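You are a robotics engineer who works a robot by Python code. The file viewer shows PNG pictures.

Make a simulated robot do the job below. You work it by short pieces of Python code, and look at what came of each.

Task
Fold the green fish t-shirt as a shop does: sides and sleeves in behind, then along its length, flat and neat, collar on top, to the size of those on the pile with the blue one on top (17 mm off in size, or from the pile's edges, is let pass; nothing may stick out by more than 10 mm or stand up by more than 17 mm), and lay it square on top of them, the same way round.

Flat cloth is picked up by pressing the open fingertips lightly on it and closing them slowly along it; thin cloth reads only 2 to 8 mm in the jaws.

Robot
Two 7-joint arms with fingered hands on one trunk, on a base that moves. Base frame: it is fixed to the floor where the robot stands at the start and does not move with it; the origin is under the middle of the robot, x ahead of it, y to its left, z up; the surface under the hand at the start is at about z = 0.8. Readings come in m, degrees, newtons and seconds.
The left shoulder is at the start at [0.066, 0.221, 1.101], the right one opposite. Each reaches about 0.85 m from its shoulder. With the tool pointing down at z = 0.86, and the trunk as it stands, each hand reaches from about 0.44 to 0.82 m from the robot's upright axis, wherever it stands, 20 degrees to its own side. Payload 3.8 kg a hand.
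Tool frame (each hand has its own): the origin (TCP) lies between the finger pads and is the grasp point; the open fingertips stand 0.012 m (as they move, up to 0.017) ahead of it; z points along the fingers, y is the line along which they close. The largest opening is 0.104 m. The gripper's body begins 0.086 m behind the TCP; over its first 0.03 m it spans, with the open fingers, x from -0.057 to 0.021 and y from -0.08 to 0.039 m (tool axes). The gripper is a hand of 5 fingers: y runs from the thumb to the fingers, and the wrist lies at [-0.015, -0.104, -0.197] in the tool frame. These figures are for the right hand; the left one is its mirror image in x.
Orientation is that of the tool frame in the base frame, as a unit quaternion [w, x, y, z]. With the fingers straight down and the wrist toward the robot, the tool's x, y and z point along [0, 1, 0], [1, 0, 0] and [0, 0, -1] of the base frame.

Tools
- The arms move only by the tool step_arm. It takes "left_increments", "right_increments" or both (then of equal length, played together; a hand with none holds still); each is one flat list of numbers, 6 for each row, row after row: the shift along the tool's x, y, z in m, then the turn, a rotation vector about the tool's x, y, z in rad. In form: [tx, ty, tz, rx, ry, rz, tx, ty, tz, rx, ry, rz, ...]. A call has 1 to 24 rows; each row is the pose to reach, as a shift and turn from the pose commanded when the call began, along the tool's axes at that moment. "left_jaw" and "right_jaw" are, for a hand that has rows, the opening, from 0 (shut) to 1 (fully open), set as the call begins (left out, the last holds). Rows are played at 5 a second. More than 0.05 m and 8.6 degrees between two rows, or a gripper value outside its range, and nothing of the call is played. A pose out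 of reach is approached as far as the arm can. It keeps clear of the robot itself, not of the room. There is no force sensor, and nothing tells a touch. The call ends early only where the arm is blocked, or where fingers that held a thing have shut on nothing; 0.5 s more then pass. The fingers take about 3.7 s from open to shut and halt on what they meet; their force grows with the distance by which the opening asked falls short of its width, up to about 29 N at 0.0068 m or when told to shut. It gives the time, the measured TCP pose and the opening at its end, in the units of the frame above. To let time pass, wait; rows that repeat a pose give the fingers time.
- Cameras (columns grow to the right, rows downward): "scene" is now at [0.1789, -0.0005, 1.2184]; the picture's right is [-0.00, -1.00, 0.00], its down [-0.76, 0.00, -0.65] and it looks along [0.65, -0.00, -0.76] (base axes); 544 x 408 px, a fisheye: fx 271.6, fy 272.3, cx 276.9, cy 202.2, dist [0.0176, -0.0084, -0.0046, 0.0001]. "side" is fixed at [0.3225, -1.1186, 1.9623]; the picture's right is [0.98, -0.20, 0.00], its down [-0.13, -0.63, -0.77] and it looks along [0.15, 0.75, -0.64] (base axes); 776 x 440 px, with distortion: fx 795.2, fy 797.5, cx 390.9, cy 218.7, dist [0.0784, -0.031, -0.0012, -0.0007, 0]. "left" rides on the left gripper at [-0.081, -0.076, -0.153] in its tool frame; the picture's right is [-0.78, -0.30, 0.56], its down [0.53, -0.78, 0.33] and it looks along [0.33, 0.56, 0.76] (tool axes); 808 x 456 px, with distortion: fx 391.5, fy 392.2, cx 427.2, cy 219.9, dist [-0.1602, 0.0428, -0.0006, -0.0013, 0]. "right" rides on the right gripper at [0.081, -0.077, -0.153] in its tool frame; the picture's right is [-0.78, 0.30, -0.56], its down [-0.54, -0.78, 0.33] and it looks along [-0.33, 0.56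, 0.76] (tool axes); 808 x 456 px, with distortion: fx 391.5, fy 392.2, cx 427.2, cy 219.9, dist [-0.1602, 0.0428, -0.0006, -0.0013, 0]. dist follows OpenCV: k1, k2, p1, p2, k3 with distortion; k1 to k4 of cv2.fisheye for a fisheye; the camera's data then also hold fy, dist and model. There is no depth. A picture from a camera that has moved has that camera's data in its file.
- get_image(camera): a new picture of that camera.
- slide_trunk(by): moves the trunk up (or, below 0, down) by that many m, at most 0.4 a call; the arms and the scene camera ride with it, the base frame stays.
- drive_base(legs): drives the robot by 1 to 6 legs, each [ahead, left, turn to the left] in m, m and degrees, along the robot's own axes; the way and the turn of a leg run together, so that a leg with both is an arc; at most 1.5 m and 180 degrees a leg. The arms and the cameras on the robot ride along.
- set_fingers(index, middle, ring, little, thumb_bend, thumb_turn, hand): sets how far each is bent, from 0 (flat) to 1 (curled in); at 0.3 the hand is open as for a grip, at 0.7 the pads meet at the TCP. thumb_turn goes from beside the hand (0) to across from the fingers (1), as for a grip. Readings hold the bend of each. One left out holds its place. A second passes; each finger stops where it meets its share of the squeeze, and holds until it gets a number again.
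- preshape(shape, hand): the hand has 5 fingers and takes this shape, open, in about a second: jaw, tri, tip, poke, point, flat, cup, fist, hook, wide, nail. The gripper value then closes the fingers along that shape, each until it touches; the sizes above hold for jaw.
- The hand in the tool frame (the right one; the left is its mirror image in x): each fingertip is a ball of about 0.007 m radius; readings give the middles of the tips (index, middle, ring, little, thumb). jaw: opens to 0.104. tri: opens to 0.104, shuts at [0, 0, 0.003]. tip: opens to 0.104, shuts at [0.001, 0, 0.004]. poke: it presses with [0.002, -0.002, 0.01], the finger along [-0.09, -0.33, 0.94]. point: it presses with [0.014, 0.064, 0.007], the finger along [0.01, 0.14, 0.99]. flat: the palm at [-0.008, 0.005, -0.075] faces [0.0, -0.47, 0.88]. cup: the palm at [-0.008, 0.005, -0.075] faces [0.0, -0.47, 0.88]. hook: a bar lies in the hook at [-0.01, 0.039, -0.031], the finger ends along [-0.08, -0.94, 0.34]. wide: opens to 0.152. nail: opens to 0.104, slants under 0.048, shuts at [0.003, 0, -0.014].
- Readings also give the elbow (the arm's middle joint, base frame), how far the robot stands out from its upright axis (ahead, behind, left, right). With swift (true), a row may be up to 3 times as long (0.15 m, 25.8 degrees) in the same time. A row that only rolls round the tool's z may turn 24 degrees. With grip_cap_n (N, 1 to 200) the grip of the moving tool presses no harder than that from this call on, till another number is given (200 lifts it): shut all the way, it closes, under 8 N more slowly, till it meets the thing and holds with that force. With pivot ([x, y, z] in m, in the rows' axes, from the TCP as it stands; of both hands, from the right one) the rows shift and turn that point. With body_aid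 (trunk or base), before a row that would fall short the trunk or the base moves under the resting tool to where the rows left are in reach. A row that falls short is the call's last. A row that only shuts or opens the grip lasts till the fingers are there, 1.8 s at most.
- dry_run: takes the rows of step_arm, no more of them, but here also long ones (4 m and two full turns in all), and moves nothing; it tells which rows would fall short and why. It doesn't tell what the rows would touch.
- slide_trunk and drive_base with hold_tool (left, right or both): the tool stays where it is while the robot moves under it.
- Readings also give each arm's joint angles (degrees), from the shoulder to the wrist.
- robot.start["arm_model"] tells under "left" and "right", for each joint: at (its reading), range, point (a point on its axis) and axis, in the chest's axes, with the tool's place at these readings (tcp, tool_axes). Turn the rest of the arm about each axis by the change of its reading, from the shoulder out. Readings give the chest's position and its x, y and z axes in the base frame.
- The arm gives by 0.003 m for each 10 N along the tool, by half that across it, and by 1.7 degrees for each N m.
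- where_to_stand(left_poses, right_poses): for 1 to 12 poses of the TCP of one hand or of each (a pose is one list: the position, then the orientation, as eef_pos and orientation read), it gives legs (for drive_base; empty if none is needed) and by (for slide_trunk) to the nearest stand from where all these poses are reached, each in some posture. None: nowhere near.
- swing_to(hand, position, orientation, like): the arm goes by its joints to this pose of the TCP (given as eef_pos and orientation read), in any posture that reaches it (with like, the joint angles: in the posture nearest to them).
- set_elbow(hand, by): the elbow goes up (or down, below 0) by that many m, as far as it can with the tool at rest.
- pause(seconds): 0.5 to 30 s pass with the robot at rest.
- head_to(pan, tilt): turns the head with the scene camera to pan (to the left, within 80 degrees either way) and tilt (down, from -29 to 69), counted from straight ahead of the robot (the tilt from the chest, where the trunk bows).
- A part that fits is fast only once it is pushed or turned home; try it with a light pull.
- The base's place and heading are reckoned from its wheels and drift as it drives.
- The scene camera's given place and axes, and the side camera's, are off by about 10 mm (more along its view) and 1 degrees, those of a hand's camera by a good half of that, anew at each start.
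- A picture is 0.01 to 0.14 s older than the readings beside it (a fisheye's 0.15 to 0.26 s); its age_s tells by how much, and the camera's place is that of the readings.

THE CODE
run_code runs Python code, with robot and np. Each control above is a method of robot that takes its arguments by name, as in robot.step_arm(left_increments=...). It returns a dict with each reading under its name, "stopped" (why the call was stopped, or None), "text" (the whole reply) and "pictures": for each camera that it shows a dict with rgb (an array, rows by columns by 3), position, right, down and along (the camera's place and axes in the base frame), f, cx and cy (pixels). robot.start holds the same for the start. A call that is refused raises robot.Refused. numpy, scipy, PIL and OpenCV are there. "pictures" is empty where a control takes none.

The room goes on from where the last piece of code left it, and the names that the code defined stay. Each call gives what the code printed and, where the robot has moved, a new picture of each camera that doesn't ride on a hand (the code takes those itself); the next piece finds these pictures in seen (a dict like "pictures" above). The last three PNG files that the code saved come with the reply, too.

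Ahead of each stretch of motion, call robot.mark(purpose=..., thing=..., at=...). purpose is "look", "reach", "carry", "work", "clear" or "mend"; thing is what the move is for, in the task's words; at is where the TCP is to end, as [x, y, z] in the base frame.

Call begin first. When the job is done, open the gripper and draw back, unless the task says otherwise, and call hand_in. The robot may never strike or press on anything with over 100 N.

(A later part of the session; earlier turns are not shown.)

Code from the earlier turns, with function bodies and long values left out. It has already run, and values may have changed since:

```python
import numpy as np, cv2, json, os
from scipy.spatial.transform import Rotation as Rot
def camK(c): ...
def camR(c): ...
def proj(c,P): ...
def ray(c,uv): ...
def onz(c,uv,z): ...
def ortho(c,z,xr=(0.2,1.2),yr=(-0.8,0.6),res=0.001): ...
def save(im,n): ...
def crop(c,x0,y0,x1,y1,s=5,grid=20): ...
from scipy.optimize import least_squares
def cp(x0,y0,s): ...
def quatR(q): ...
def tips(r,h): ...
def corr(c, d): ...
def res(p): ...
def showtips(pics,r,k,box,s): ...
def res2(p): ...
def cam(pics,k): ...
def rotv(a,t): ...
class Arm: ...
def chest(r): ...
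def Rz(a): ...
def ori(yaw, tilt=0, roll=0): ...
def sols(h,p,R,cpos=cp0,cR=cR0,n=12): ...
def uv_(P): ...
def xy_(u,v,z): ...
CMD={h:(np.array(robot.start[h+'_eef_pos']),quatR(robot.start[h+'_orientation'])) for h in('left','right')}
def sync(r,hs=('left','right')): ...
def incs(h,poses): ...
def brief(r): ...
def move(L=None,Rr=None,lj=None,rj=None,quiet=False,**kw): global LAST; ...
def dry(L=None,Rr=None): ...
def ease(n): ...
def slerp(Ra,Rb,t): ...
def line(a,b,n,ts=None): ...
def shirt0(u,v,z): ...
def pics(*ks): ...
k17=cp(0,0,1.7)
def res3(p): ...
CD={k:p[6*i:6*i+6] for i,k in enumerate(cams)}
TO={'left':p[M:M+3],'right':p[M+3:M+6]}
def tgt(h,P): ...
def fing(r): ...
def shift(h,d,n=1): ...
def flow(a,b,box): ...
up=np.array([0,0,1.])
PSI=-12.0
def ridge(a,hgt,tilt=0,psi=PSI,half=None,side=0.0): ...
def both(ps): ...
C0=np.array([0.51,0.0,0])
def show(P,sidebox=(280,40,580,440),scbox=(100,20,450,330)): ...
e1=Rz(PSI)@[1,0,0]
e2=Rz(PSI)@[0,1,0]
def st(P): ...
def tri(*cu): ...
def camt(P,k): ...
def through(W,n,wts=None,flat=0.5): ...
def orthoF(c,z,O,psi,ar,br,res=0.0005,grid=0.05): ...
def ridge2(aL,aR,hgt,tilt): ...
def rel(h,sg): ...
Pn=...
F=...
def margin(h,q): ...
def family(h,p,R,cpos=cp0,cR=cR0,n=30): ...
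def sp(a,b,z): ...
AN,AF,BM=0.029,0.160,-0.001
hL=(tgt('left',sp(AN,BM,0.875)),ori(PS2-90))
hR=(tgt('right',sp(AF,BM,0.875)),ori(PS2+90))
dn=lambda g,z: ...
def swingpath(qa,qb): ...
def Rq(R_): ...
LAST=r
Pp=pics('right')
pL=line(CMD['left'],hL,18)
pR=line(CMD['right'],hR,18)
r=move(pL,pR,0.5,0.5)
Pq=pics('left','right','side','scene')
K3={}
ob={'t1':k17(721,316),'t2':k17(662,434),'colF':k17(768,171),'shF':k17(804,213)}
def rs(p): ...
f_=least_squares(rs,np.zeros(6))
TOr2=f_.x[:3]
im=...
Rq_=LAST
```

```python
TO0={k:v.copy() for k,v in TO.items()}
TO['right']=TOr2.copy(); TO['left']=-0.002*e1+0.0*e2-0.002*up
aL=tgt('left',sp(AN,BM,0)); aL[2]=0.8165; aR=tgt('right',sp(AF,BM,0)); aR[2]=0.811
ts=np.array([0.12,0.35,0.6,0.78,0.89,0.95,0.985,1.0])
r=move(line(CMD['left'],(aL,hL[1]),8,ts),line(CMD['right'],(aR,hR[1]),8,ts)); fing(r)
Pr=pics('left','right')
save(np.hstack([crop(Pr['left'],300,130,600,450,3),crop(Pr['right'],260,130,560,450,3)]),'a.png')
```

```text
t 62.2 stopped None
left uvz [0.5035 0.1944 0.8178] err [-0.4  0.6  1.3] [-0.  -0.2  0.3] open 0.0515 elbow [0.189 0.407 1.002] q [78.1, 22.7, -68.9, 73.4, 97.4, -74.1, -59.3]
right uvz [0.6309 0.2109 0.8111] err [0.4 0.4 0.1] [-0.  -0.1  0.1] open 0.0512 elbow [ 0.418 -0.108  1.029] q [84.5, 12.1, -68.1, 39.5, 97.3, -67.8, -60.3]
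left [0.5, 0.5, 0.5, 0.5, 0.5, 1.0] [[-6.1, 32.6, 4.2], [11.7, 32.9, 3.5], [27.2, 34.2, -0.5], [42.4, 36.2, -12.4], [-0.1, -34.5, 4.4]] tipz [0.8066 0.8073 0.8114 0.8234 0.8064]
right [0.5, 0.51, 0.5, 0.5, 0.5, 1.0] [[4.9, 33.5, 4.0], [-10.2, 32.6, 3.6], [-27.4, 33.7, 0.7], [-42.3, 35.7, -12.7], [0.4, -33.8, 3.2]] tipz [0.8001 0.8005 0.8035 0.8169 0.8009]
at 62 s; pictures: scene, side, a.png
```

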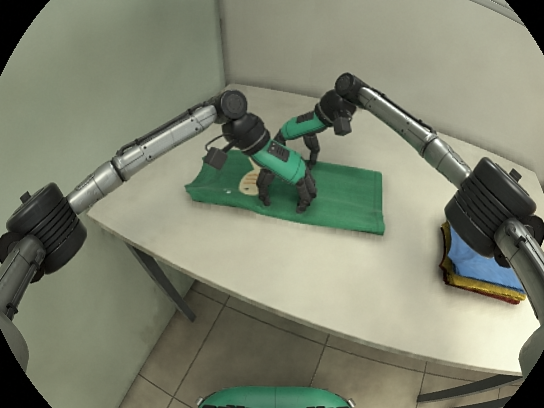

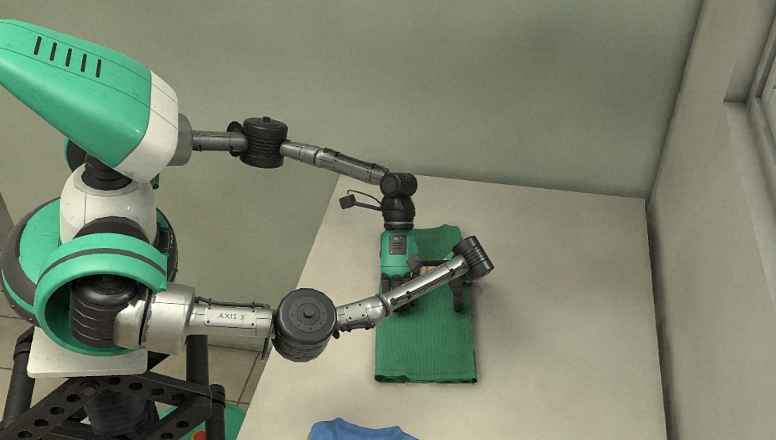

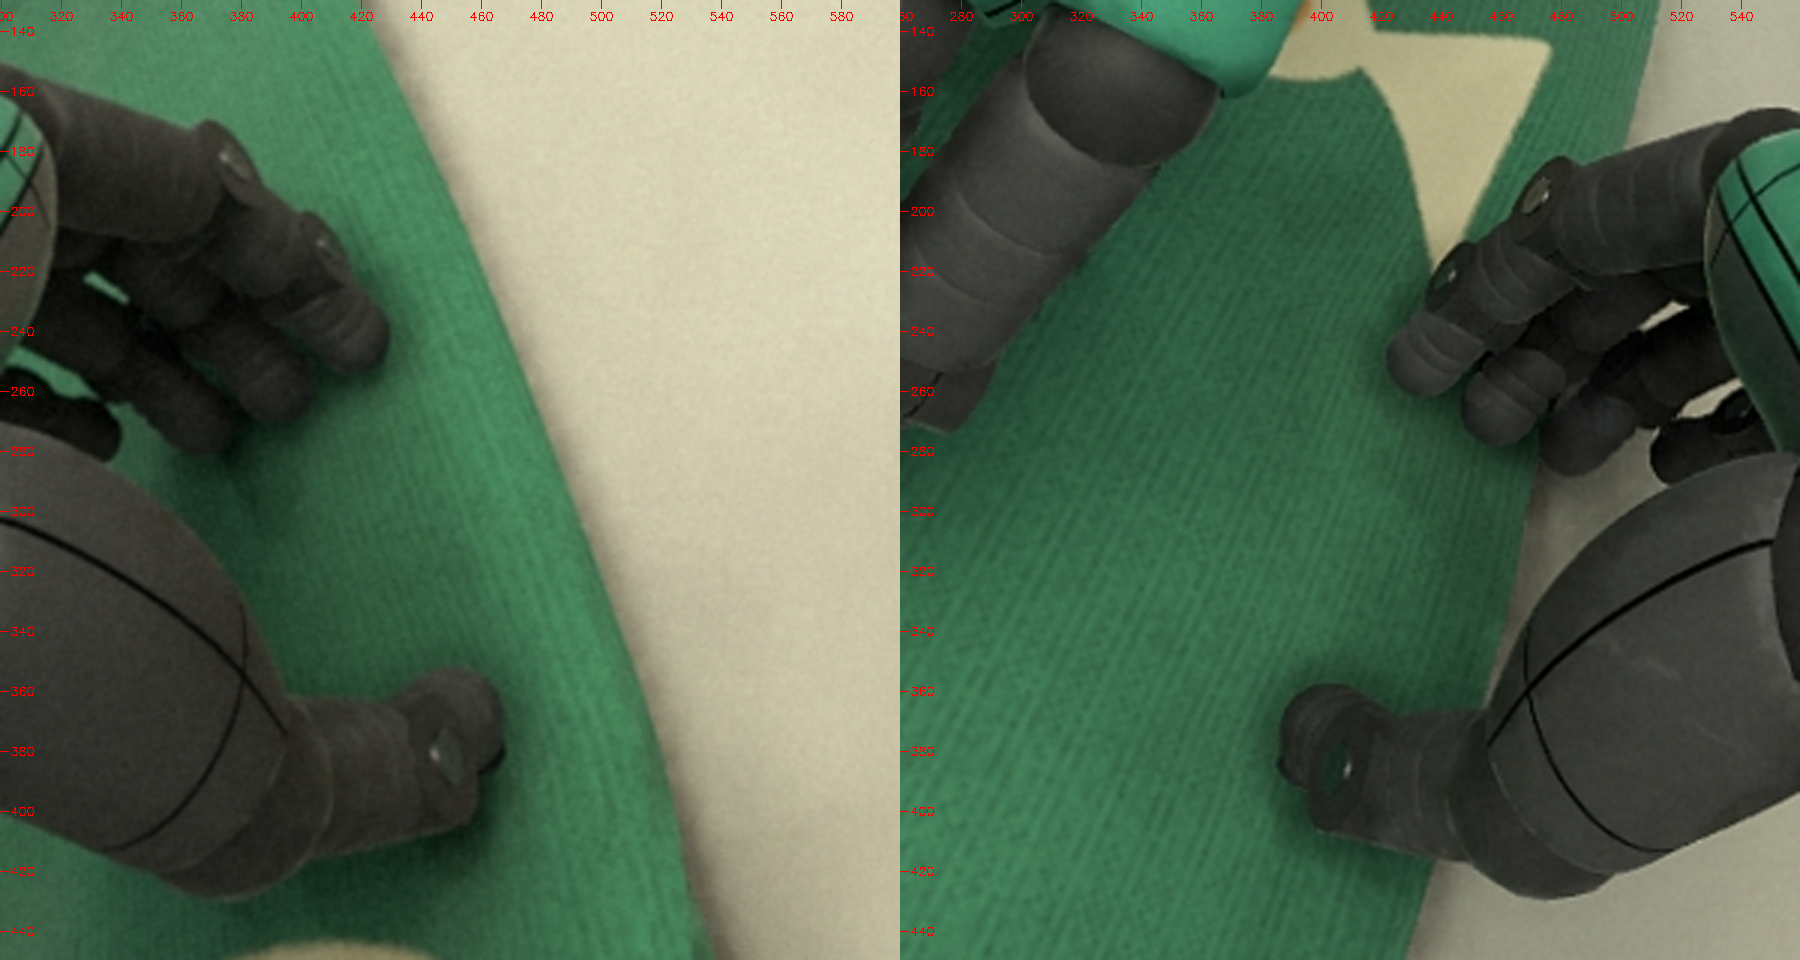

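```python
r=move(shift('left',[0,0,-0.0012],2),shift('right',[0,0,-0.003],2)); fing(r)
```

```text
t 63.1 stopped None
left uvz [0.5032 0.1941 0.8177] err [-0.8  0.5  2.4] [ 0.1 -0.2  0.3] open 0.0525 elbow [0.189 0.408 1.001] q [78.0, 22.7, -69.0, 73.3, 97.3, -74.0, -59.2]
right uvz [0.6308 0.2108 0.8107] err [0.2 0.3 2.7] [ 0.1 -0.2  0.1] open 0.0521 elbow [ 0.417 -0.108  1.028] q [84.4, 12.0, -68.1, 39.3, 97.2, -67.6, -60.5]
left [0.5, 0.5, 0.5, 0.5, 0.52, 1.0] [[-6.1, 32.6, 4.2], [11.7, 32.9, 3.5], [27.2, 34.2, -0.5], [42.4, 36.2, -12.4], [0.0, -34.5, 4.2]] tipz [0.8064 0.8072 0.8112 0.8232 0.8066]
right [0.5, 0.5, 0.5, 0.5, 0.52, 1.0] [[4.9, 33.5, 4.0], [-10.2, 32.6, 3.6], [-27.4, 33.7, 0.7], [-42.3, 35.7, -12.7], [0.0, -33.9, 4.2]] tipz [0.7998 0.8002 0.8032 0.8166 0.7994]
at 63 s; pictures: scene, side
```

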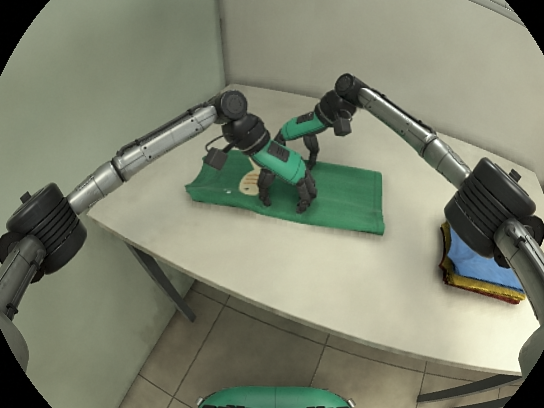

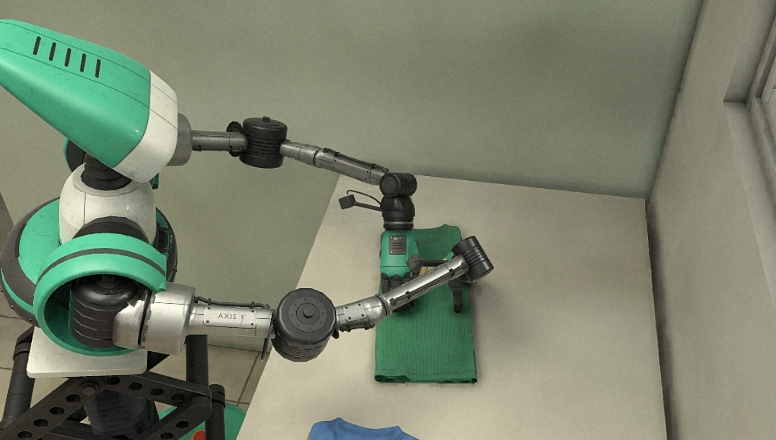

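```python
r=move(shift('left',[0,0,0.0002],11),shift('right',[0,0,0.0003],11),0.0,0.0); fing(r)
Ps_=pics('left','right','side','scene')
save(np.hstack([crop(Ps_['left'],300,130,600,450,3),crop(Ps_['right'],260,130,560,450,3)]),'a.png')
save(np.vstack([orthoF(camt(Ps_,k),0.808,C0,PSI,(-0.04,0.24),(-0.3,0.3)) for k in('scene','side')]),'c.png')
```

```text
t 68.2 stopped None
left uvz [0.5039 0.1945 0.8188] err [-0.   0.6  3.3] [ 0.1 -0.5  0.3] open 0.0 elbow [0.189 0.407 1.002] q [78.2, 22.7, -68.9, 73.3, 97.3, -74.0, -59.2]
right uvz [0.6302 0.2113 0.8117] err [-0.1  1.   3.4] [ 0.2 -0.3  0.1] open 0.0 elbow [ 0.418 -0.107  1.028] q [84.5, 12.1, -68.0, 39.5, 97.2, -67.7, -60.4]
left [0.7, 0.71, 0.71, 0.72, 0.66, 1.0] [[-5.4, 3.0, 4.1], [7.1, 4.0, 4.6], [26.9, -0.4, 0.8], [42.0, 1.0, -11.1], [0.1, -15.2, 2.4]] tipz [0.8076 0.8072 0.8112 0.8232 0.8094]
right [0.67, 0.7, 0.72, 0.72, 0.68, 1.0] [[6.6, 4.8, 5.2], [-10.4, 4.6, 6.5], [-27.5, 0.2, -0.4], [-41.5, 0.9, -11.7], [-0.3, -12.3, 3.7]] tipz [0.7995 0.7983 0.8052 0.8166 0.8009]
at 68 s; pictures: scene, side, a.png, c.png
```

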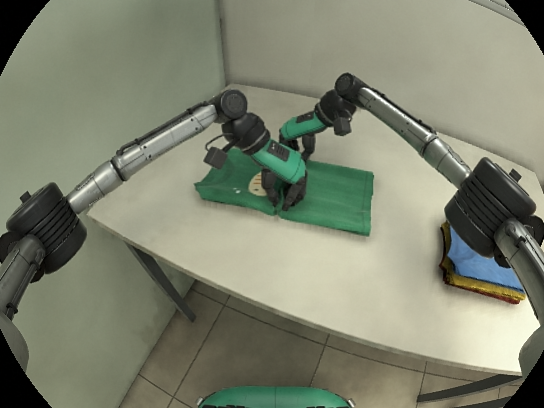

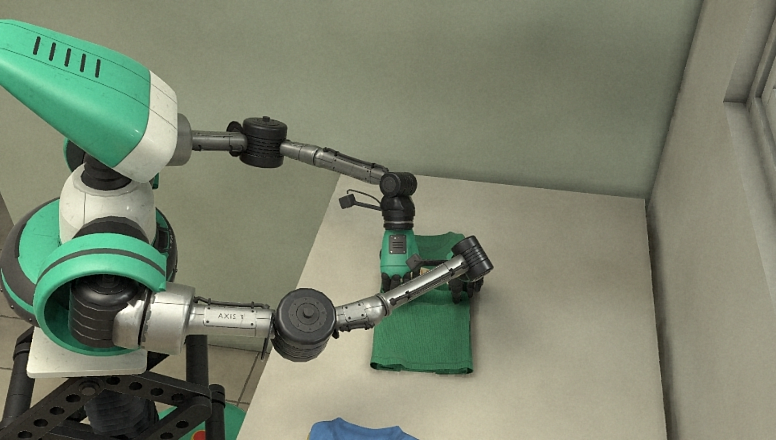

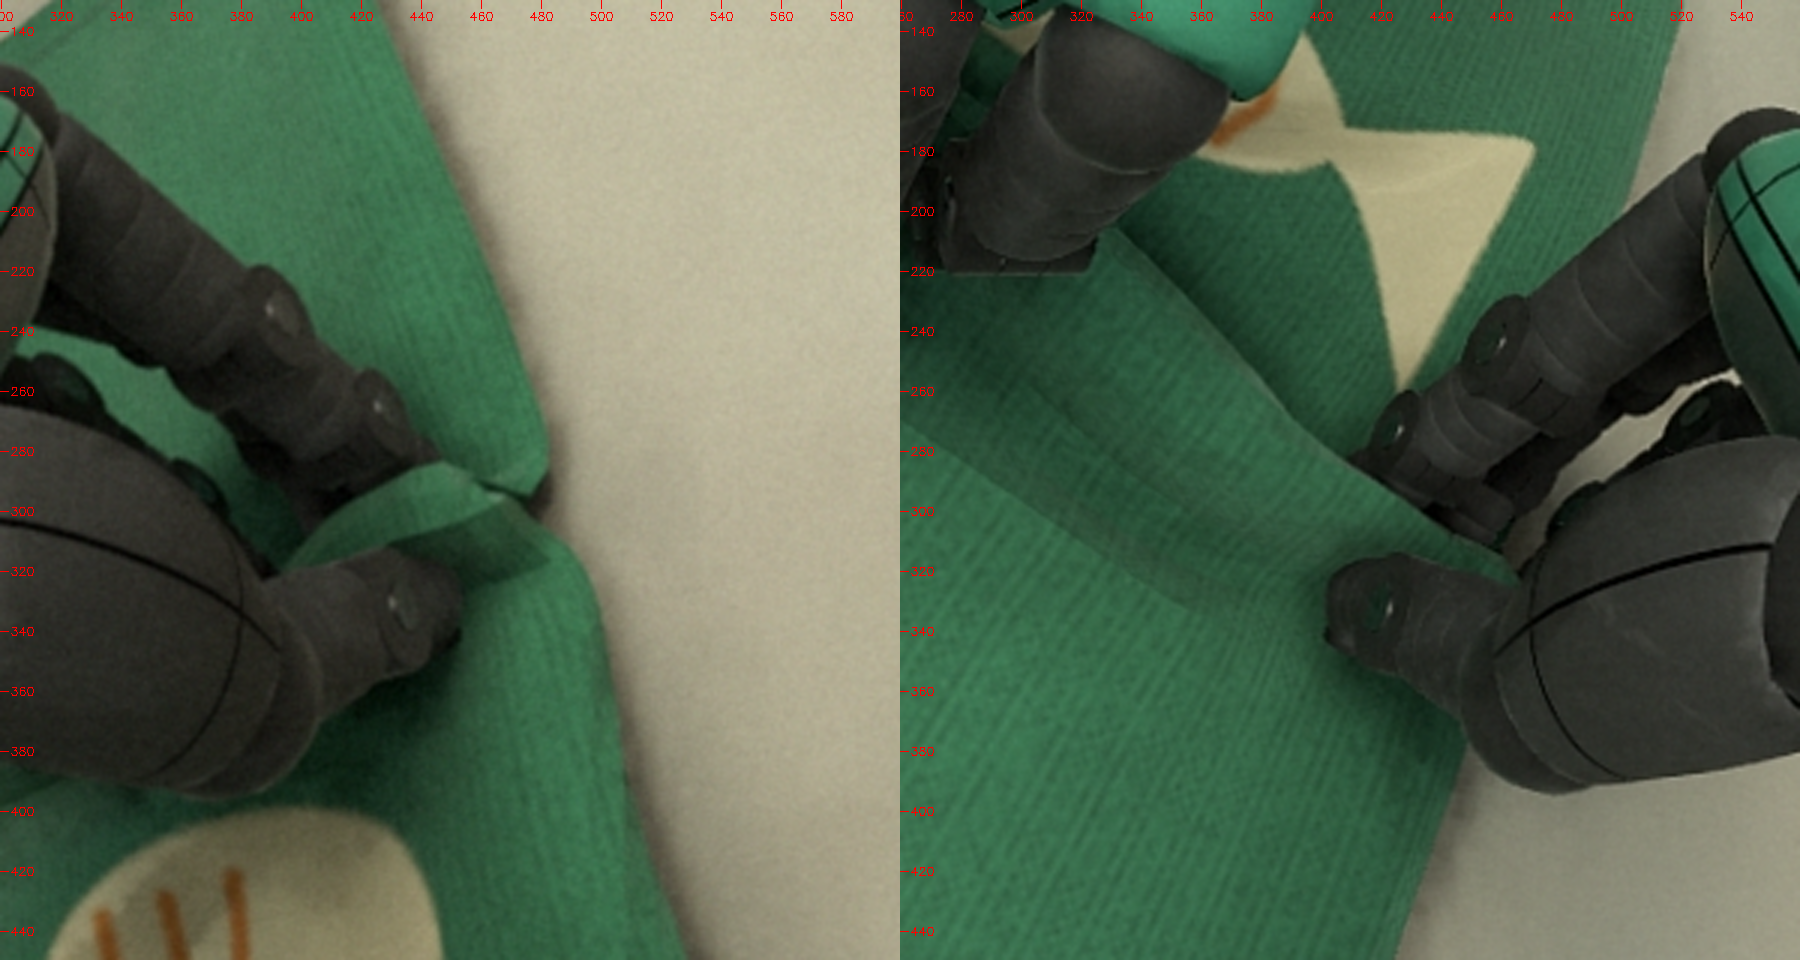

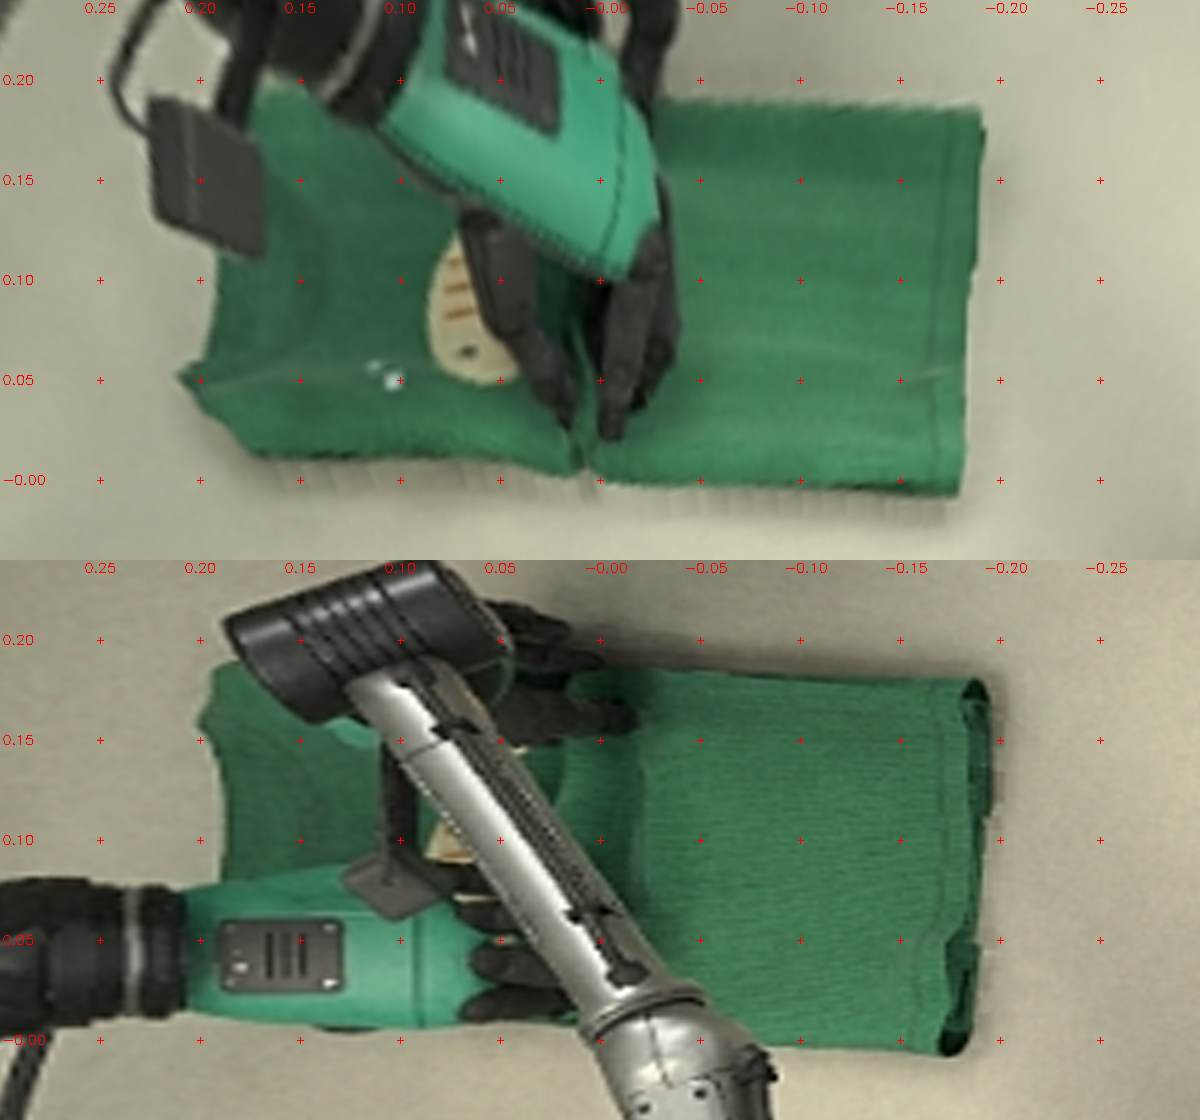

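```python
ZT2={'left':0.8177,'right':0.8107}
G0={h:CMD[h][0].copy() for h in CMD}
for h in G0: G0[h][2]=ZT2[h]
robot.mark(purpose='work',thing='green fish t-shirt, lift at half its length to fold it lengthwise',at=[float(x) for x in G0['right']+0.28*up-0.05*e1])
L=line(CMD['left'],(G0['left']+0.13*up-0.006*e1,hL[1]),11); Rr=line(CMD['right'],(G0['right']+0.13*up-0.005*e1,hR[1]),11)
r=dry(L,Rr)
if 'short' not in r['text']:
    r=move(L,Rr); fing(r)
    Pt=pics('left','right','side','scene'); show(Pt,(300,100,560,420),(170,40,400,260))
```

```text
every row is in reach
left fingertips at the last pose, as now bent (base frame): [[0.528, -0.008, 0.944], [0.54, -0.011, 0.944], [0.56, -0.011, 0.947], [0.575, -0.015, 0.96], [0.537, 0.009, 0.945]]
right fingertips at the last pose, as now bent (base frame): [[0.654, -0.032, 0.936], [0.67, -0.035, 0.935], [0.686, -0.044, 0.941], [0.7, -0.046, 0.953], [0.656, -0.05, 0.938]]
t 70.8 stopped None
left uvz [0.4982 0.1931 0.9479] err [0.1 0.2 0.2] [-0.1  0.2 -0.2] open 0.0 elbow [0.201 0.415 1.055] q [88.8, 22.9, -63.8, 76.6, 102.7, -84.4, -50.5]
right uvz [0.626  0.2098 0.9402] err [ 0.3  0.2 -0.5] [ 0.1 -0.1  0.1] open 0.0 elbow [ 0.43  -0.121  1.082] q [95.0, 15.4, -66.7, 47.0, 98.6, -77.0, -50.1]
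left [0.7, 0.7, 0.71, 0.72, 0.66, 1.0] [[-5.4, 3.0, 4.1], [5.7, 4.2, 3.7], [26.9, -0.4, 0.8], [42.0, 1.0, -11.1], [-0.2, -13.2, 3.0]] tipz [0.9368 0.9372 0.94   0.9518 0.9379]
right [0.67, 0.7, 0.72, 0.72, 0.68, 1.0] [[6.6, 4.8, 5.2], [-10.4, 4.6, 6.5], [-27.5, 0.2, -0.4], [-41.5, 0.9, -11.7], [-0.3, -12.3, 3.7]] tipz [0.928  0.9267 0.9336 0.945  0.9295]
at 71 s; pictures: scene, side, a.png, b.png, c.png
```

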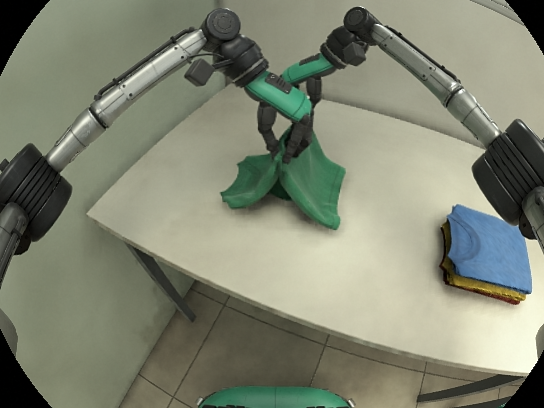

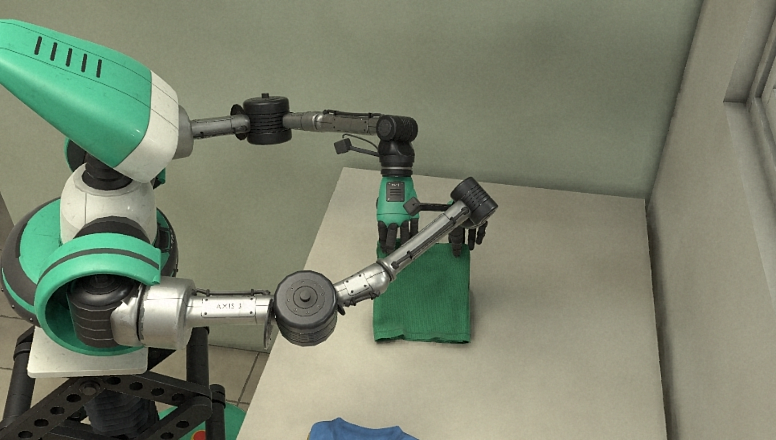

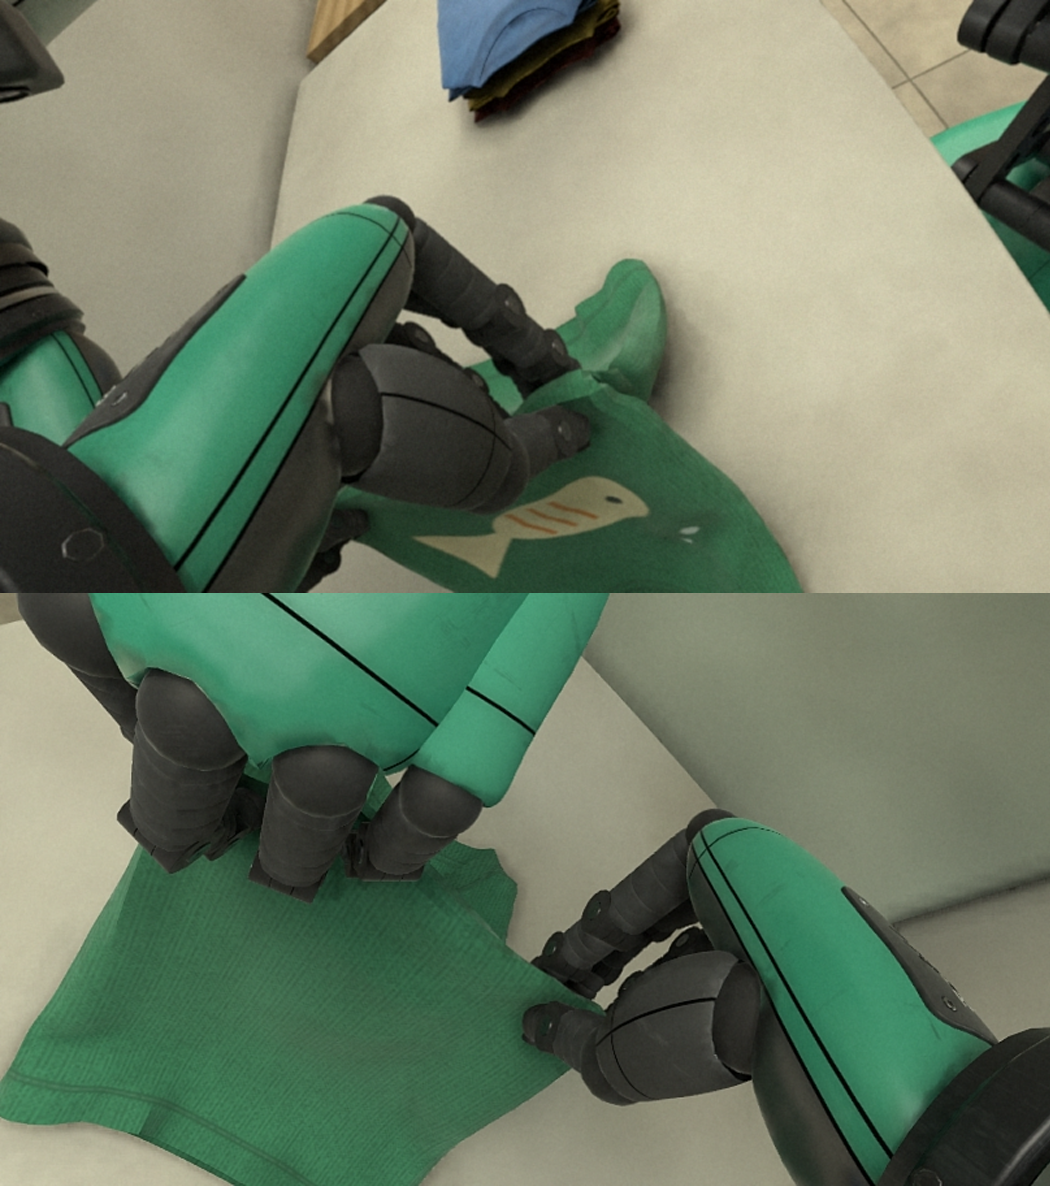

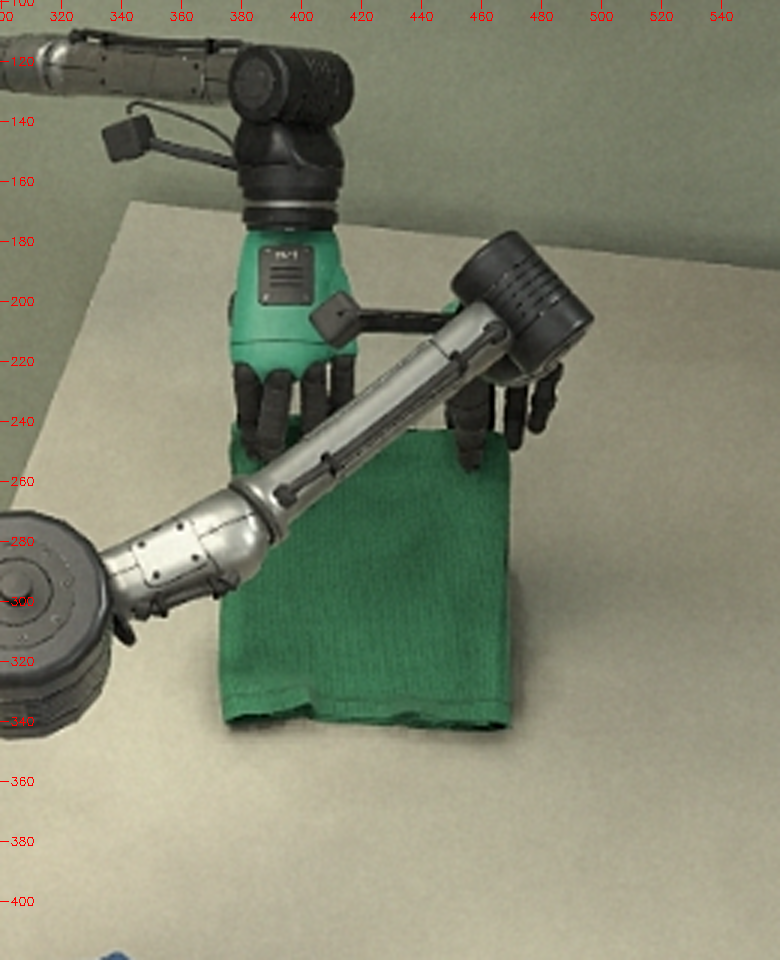

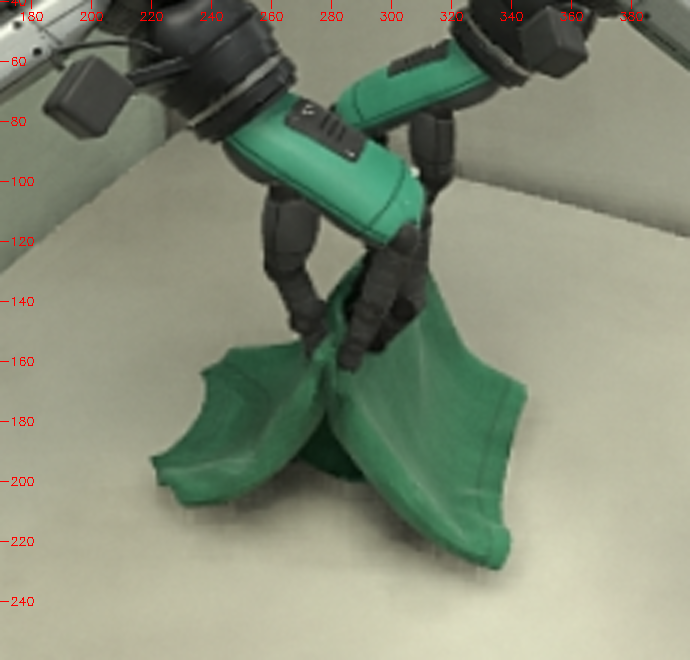

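```python
def bright(im,g=0.55): return (255*(im/255.)**g).astype(np.uint8)
save(bright(crop(Pt['scene'],210,120,360,240,8)),'a.png')
def hold(C,psi,tilt,z,sep=None):
    # C: middle of the two TCPs (true xy), psi: heading of the ridge line, z: height over the pinch height
    sep=SEP if sep is None else sep; E1=Rz(psi)@[1,0,0]; out=[]
    tl,tr=(tilt if np.ndim(tilt) else (tilt,tilt))
    for h,sg,R_ in(('left',-1,ori(psi-90,-tl)),('right',1,ori(psi+90,tr))):
        # keep the true pinch point (a little toward the thumb) on the ridge line
        p=np.array([C[0],C[1],0])+sg*sep/2*E1-TO[h]; p[2]=ZT2[h]+z
        p=p-R_@np.array([0,-0.0045,0]); out.append((p,R_))
    return out
SEP=float((G0['right']+TO['right']-G0['left']-TO['left'])@e1)+0.001; print(SEP)
Cm=(CMD['left'][0]+TO['left']+CMD['right'][0]+TO['right'])/2; print(Cm)
for Ce,ps,t in(([0.54,-0.03],-12,0),([0.535,-0.05],-12,10),([0.52,-0.03],-15,10)):
    g=hold(Ce,ps,t,0.30); print(Ce,ps,t); r=dry(line(CMD['left'],g[0],12),line(CMD['right'],g[1],12))
```

```text
0.13200000000000014
[ 0.59684722 -0.01948229  0.94443158]
[0.54, -0.03] -12 0
every row is in reach
left fingertips at the last pose, as now bent (base frame): [[0.47, -0.023, 1.114], [0.482, -0.026, 1.114], [0.503, -0.026, 1.117], [0.517, -0.031, 1.13], [0.479, -0.007, 1.115]]
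right fingertips at the last pose, as now bent (base frame): [[0.598, -0.038, 1.106], [0.614, -0.041, 1.105], [0.63, -0.05, 1.111], [0.644, -0.052, 1.123], [0.601, -0.056, 1.108]]
[0.535, -0.05] -12 10
every row is in reach
left fingertips at the last pose, as now bent (base frame): [[0.465, -0.042, 1.112], [0.477, -0.045, 1.112], [0.498, -0.046, 1.116], [0.512, -0.052, 1.129], [0.475, -0.027, 1.116]]
right fingertips at the last pose, as now bent (base frame): [[0.593, -0.057, 1.107], [0.609, -0.06, 1.106], [0.625, -0.07, 1.111], [0.639, -0.074, 1.123], [0.596, -0.075, 1.106]]
[0.52, -0.03] -15 10
every row is in reach
left fingertips at the last pose, as now bent (base frame): [[0.451, -0.018, 1.113], [0.462, -0.022, 1.112], [0.483, -0.024, 1.116], [0.497, -0.031, 1.129], [0.461, -0.004, 1.116]]
right fingertips at the last pose, as now bent (base frame): [[0.578, -0.041, 1.107], [0.594, -0.044, 1.106], [0.609, -0.055, 1.111], [0.623, -0.06, 1.123], [0.579, -0.059, 1.106]]
at 71 s; pictures: scene, side, a.png
```

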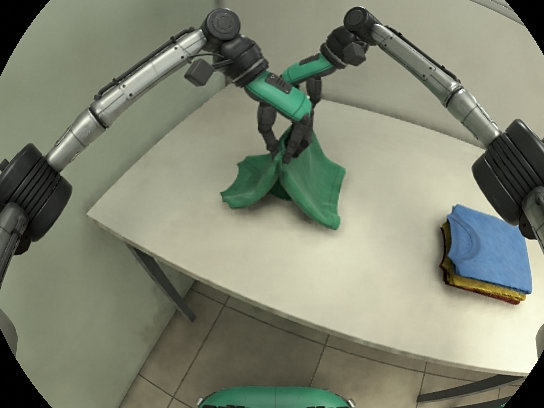

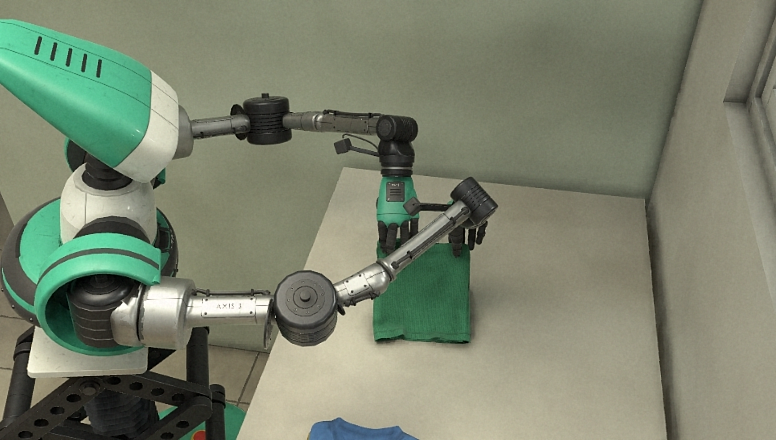

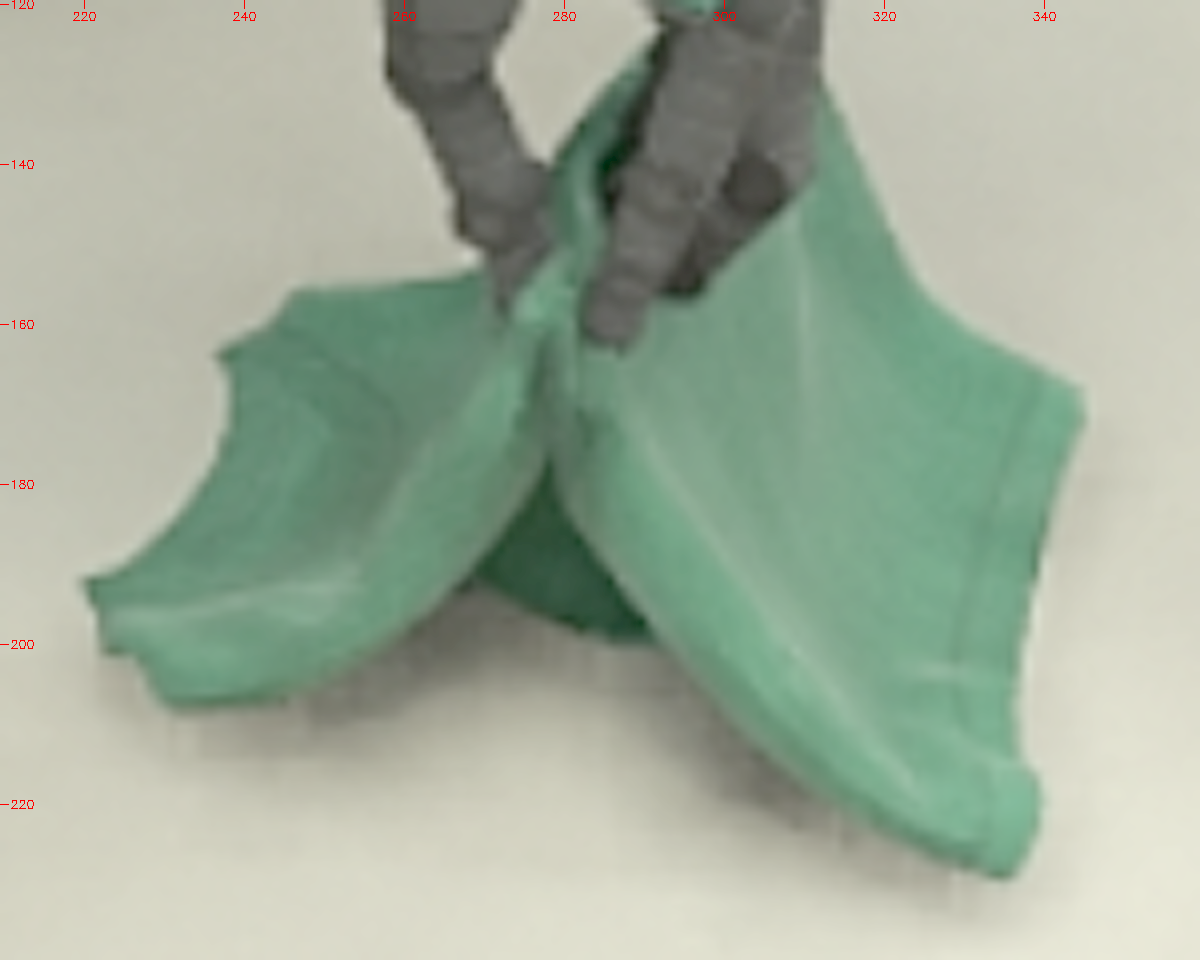

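```python
g1=hold([0.59,-0.02],-12,0,0.185)
r=move(line(CMD['left'],g1[0],6),line(CMD['right'],g1[1],6),quiet=True)
Pu=pics('scene','side','left','right')
save(bright(crop(Pu['scene'],210,90,360,230,7)),'a.png')
save(crop(Pu['side'],340,180,520,360,5),'b.png')
```

```text
at 74 s; pictures: scene, side, a.png, b.png
```

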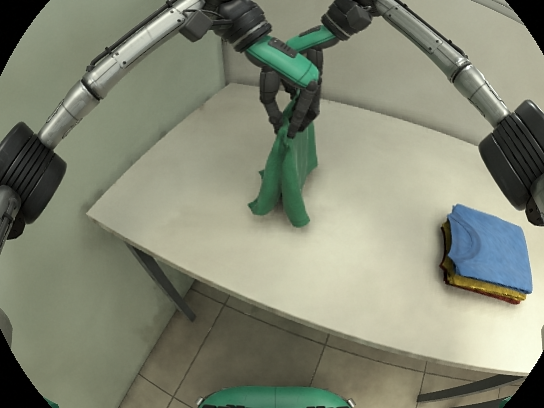

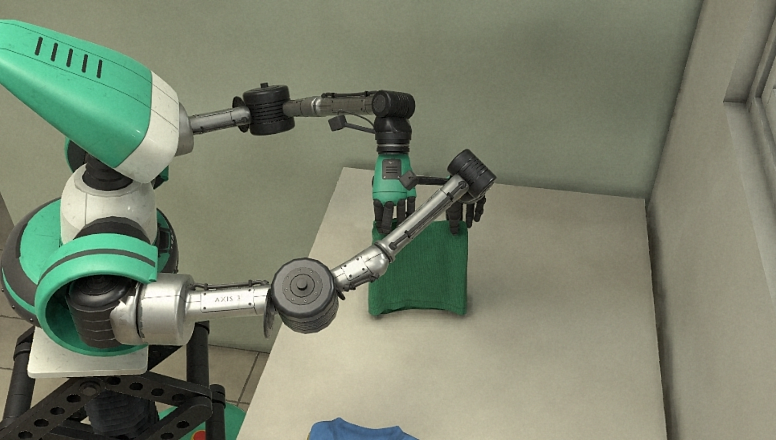

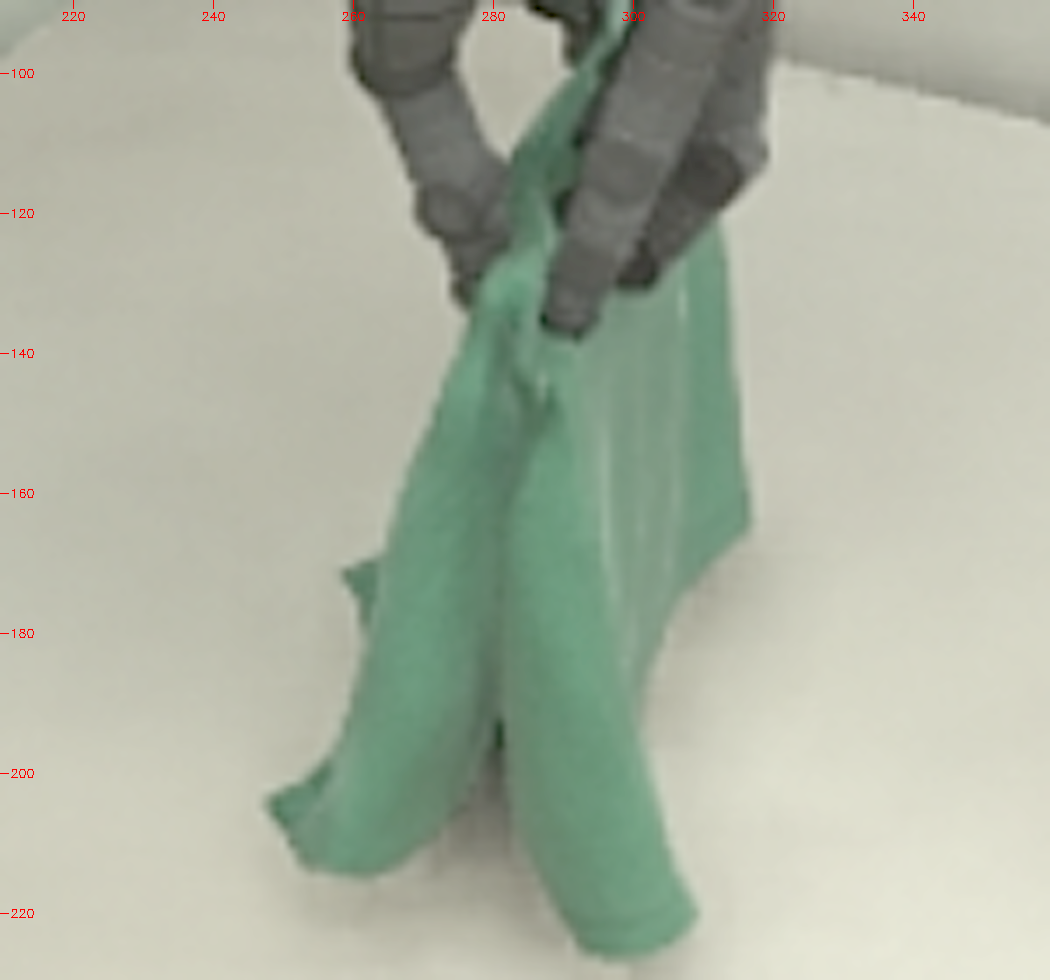

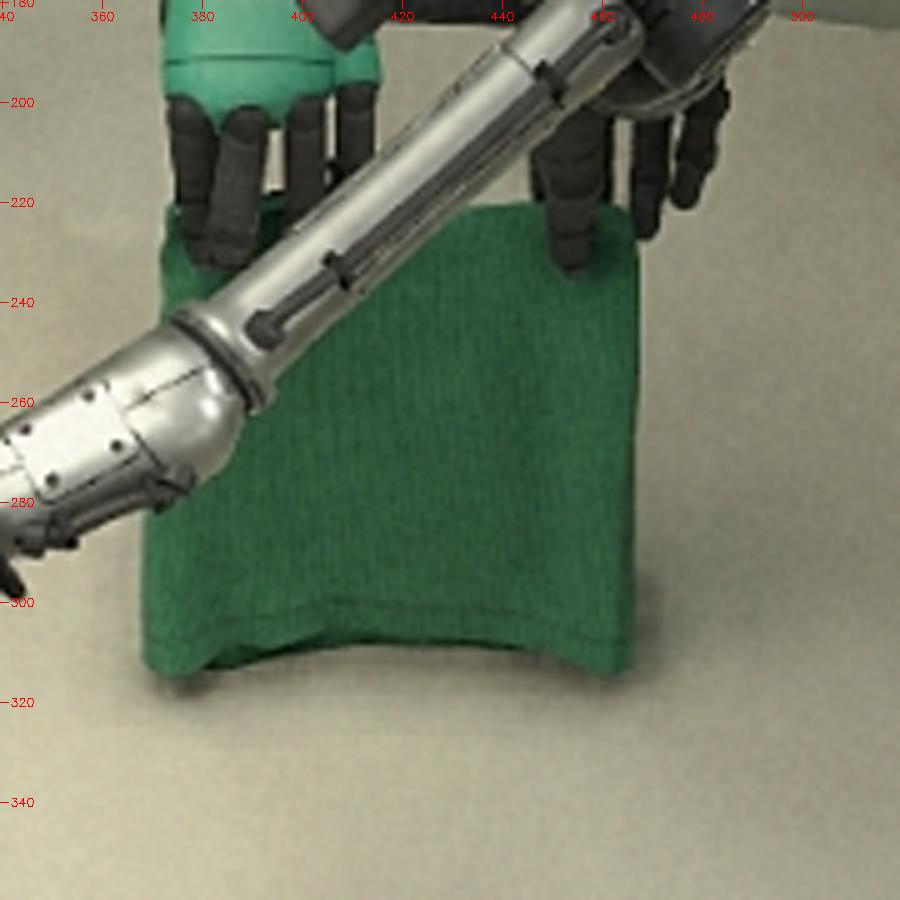

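```python
g2=hold([0.53,-0.035],-12,8,0.30)
L=line(CMD['left'],g2[0],11); Rr=line(CMD['right'],g2[1],11)
L=[(np.r_[p[:2],CMD['left'][0][2]+(g2[0][0][2]-CMD['left'][0][2])*min(1,t**0.7)],R_) for (p,R_),t in zip(L,ease(11))]
Rr=[(np.r_[p[:2],CMD['right'][0][2]+(g2[1][0][2]-CMD['right'][0][2])*min(1,t**0.7)],R_) for (p,R_),t in zip(Rr,ease(11))]
r=dry(L,Rr)
if 'short' not in r['text']:
    robot.mark(purpose='carry',thing='green fish t-shirt, to the pile',at=[float(x) for x in xy_(0.59,-0.34,0.875)])
    r=move(L,Rr); print(r['stands out'])
    Pv=pics('scene','side','left','right')
    save(bright(crop(Pv['scene'],210,20,380,220,5),0.7),'a.png')
    save(crop(Pv['side'],310,120,490,330,5),'b.png')
    save(np.vstack([cv2.resize(Pv[h]['rgb'],None,fx=1.3,fy=1.3,interpolation=cv2.INTER_CUBIC) for h in('left','right')]),'c.png')
```

```text
every row is in reach
left fingertips at the last pose, as now bent (base frame): [[0.46, -0.027, 1.113], [0.472, -0.03, 1.113], [0.493, -0.031, 1.116], [0.507, -0.037, 1.129], [0.469, -0.012, 1.116]]
right fingertips at the last pose, as now bent (base frame): [[0.588, -0.042, 1.107], [0.604, -0.046, 1.106], [0.62, -0.055, 1.111], [0.634, -0.059, 1.123], [0.591, -0.06, 1.107]]
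t 76.3 stopped None
left uvz [0.4432 0.1497 1.118 ] err [0.6 0.2 0.9] [-0.   0.1  0. ] open 0.0 elbow [0.219 0.39  1.154] q [108.7, 16.9, -60.9, 78.2, 109.1, -98.2, -32.0]
right uvz [0.5689 0.1747 1.1108] err [ 0.2 -0.1 -0.5] [-0.   0.2 -0.2] open 0.0 elbow [ 0.435 -0.18   1.128] q [103.4, 26.6, -57.8, 66.8, 105.2, -84.8, -33.8]
[0.66, 0.32, 0.36, 0.41]
at 77 s; pictures: scene, side, a.png, b.png, c.png
```

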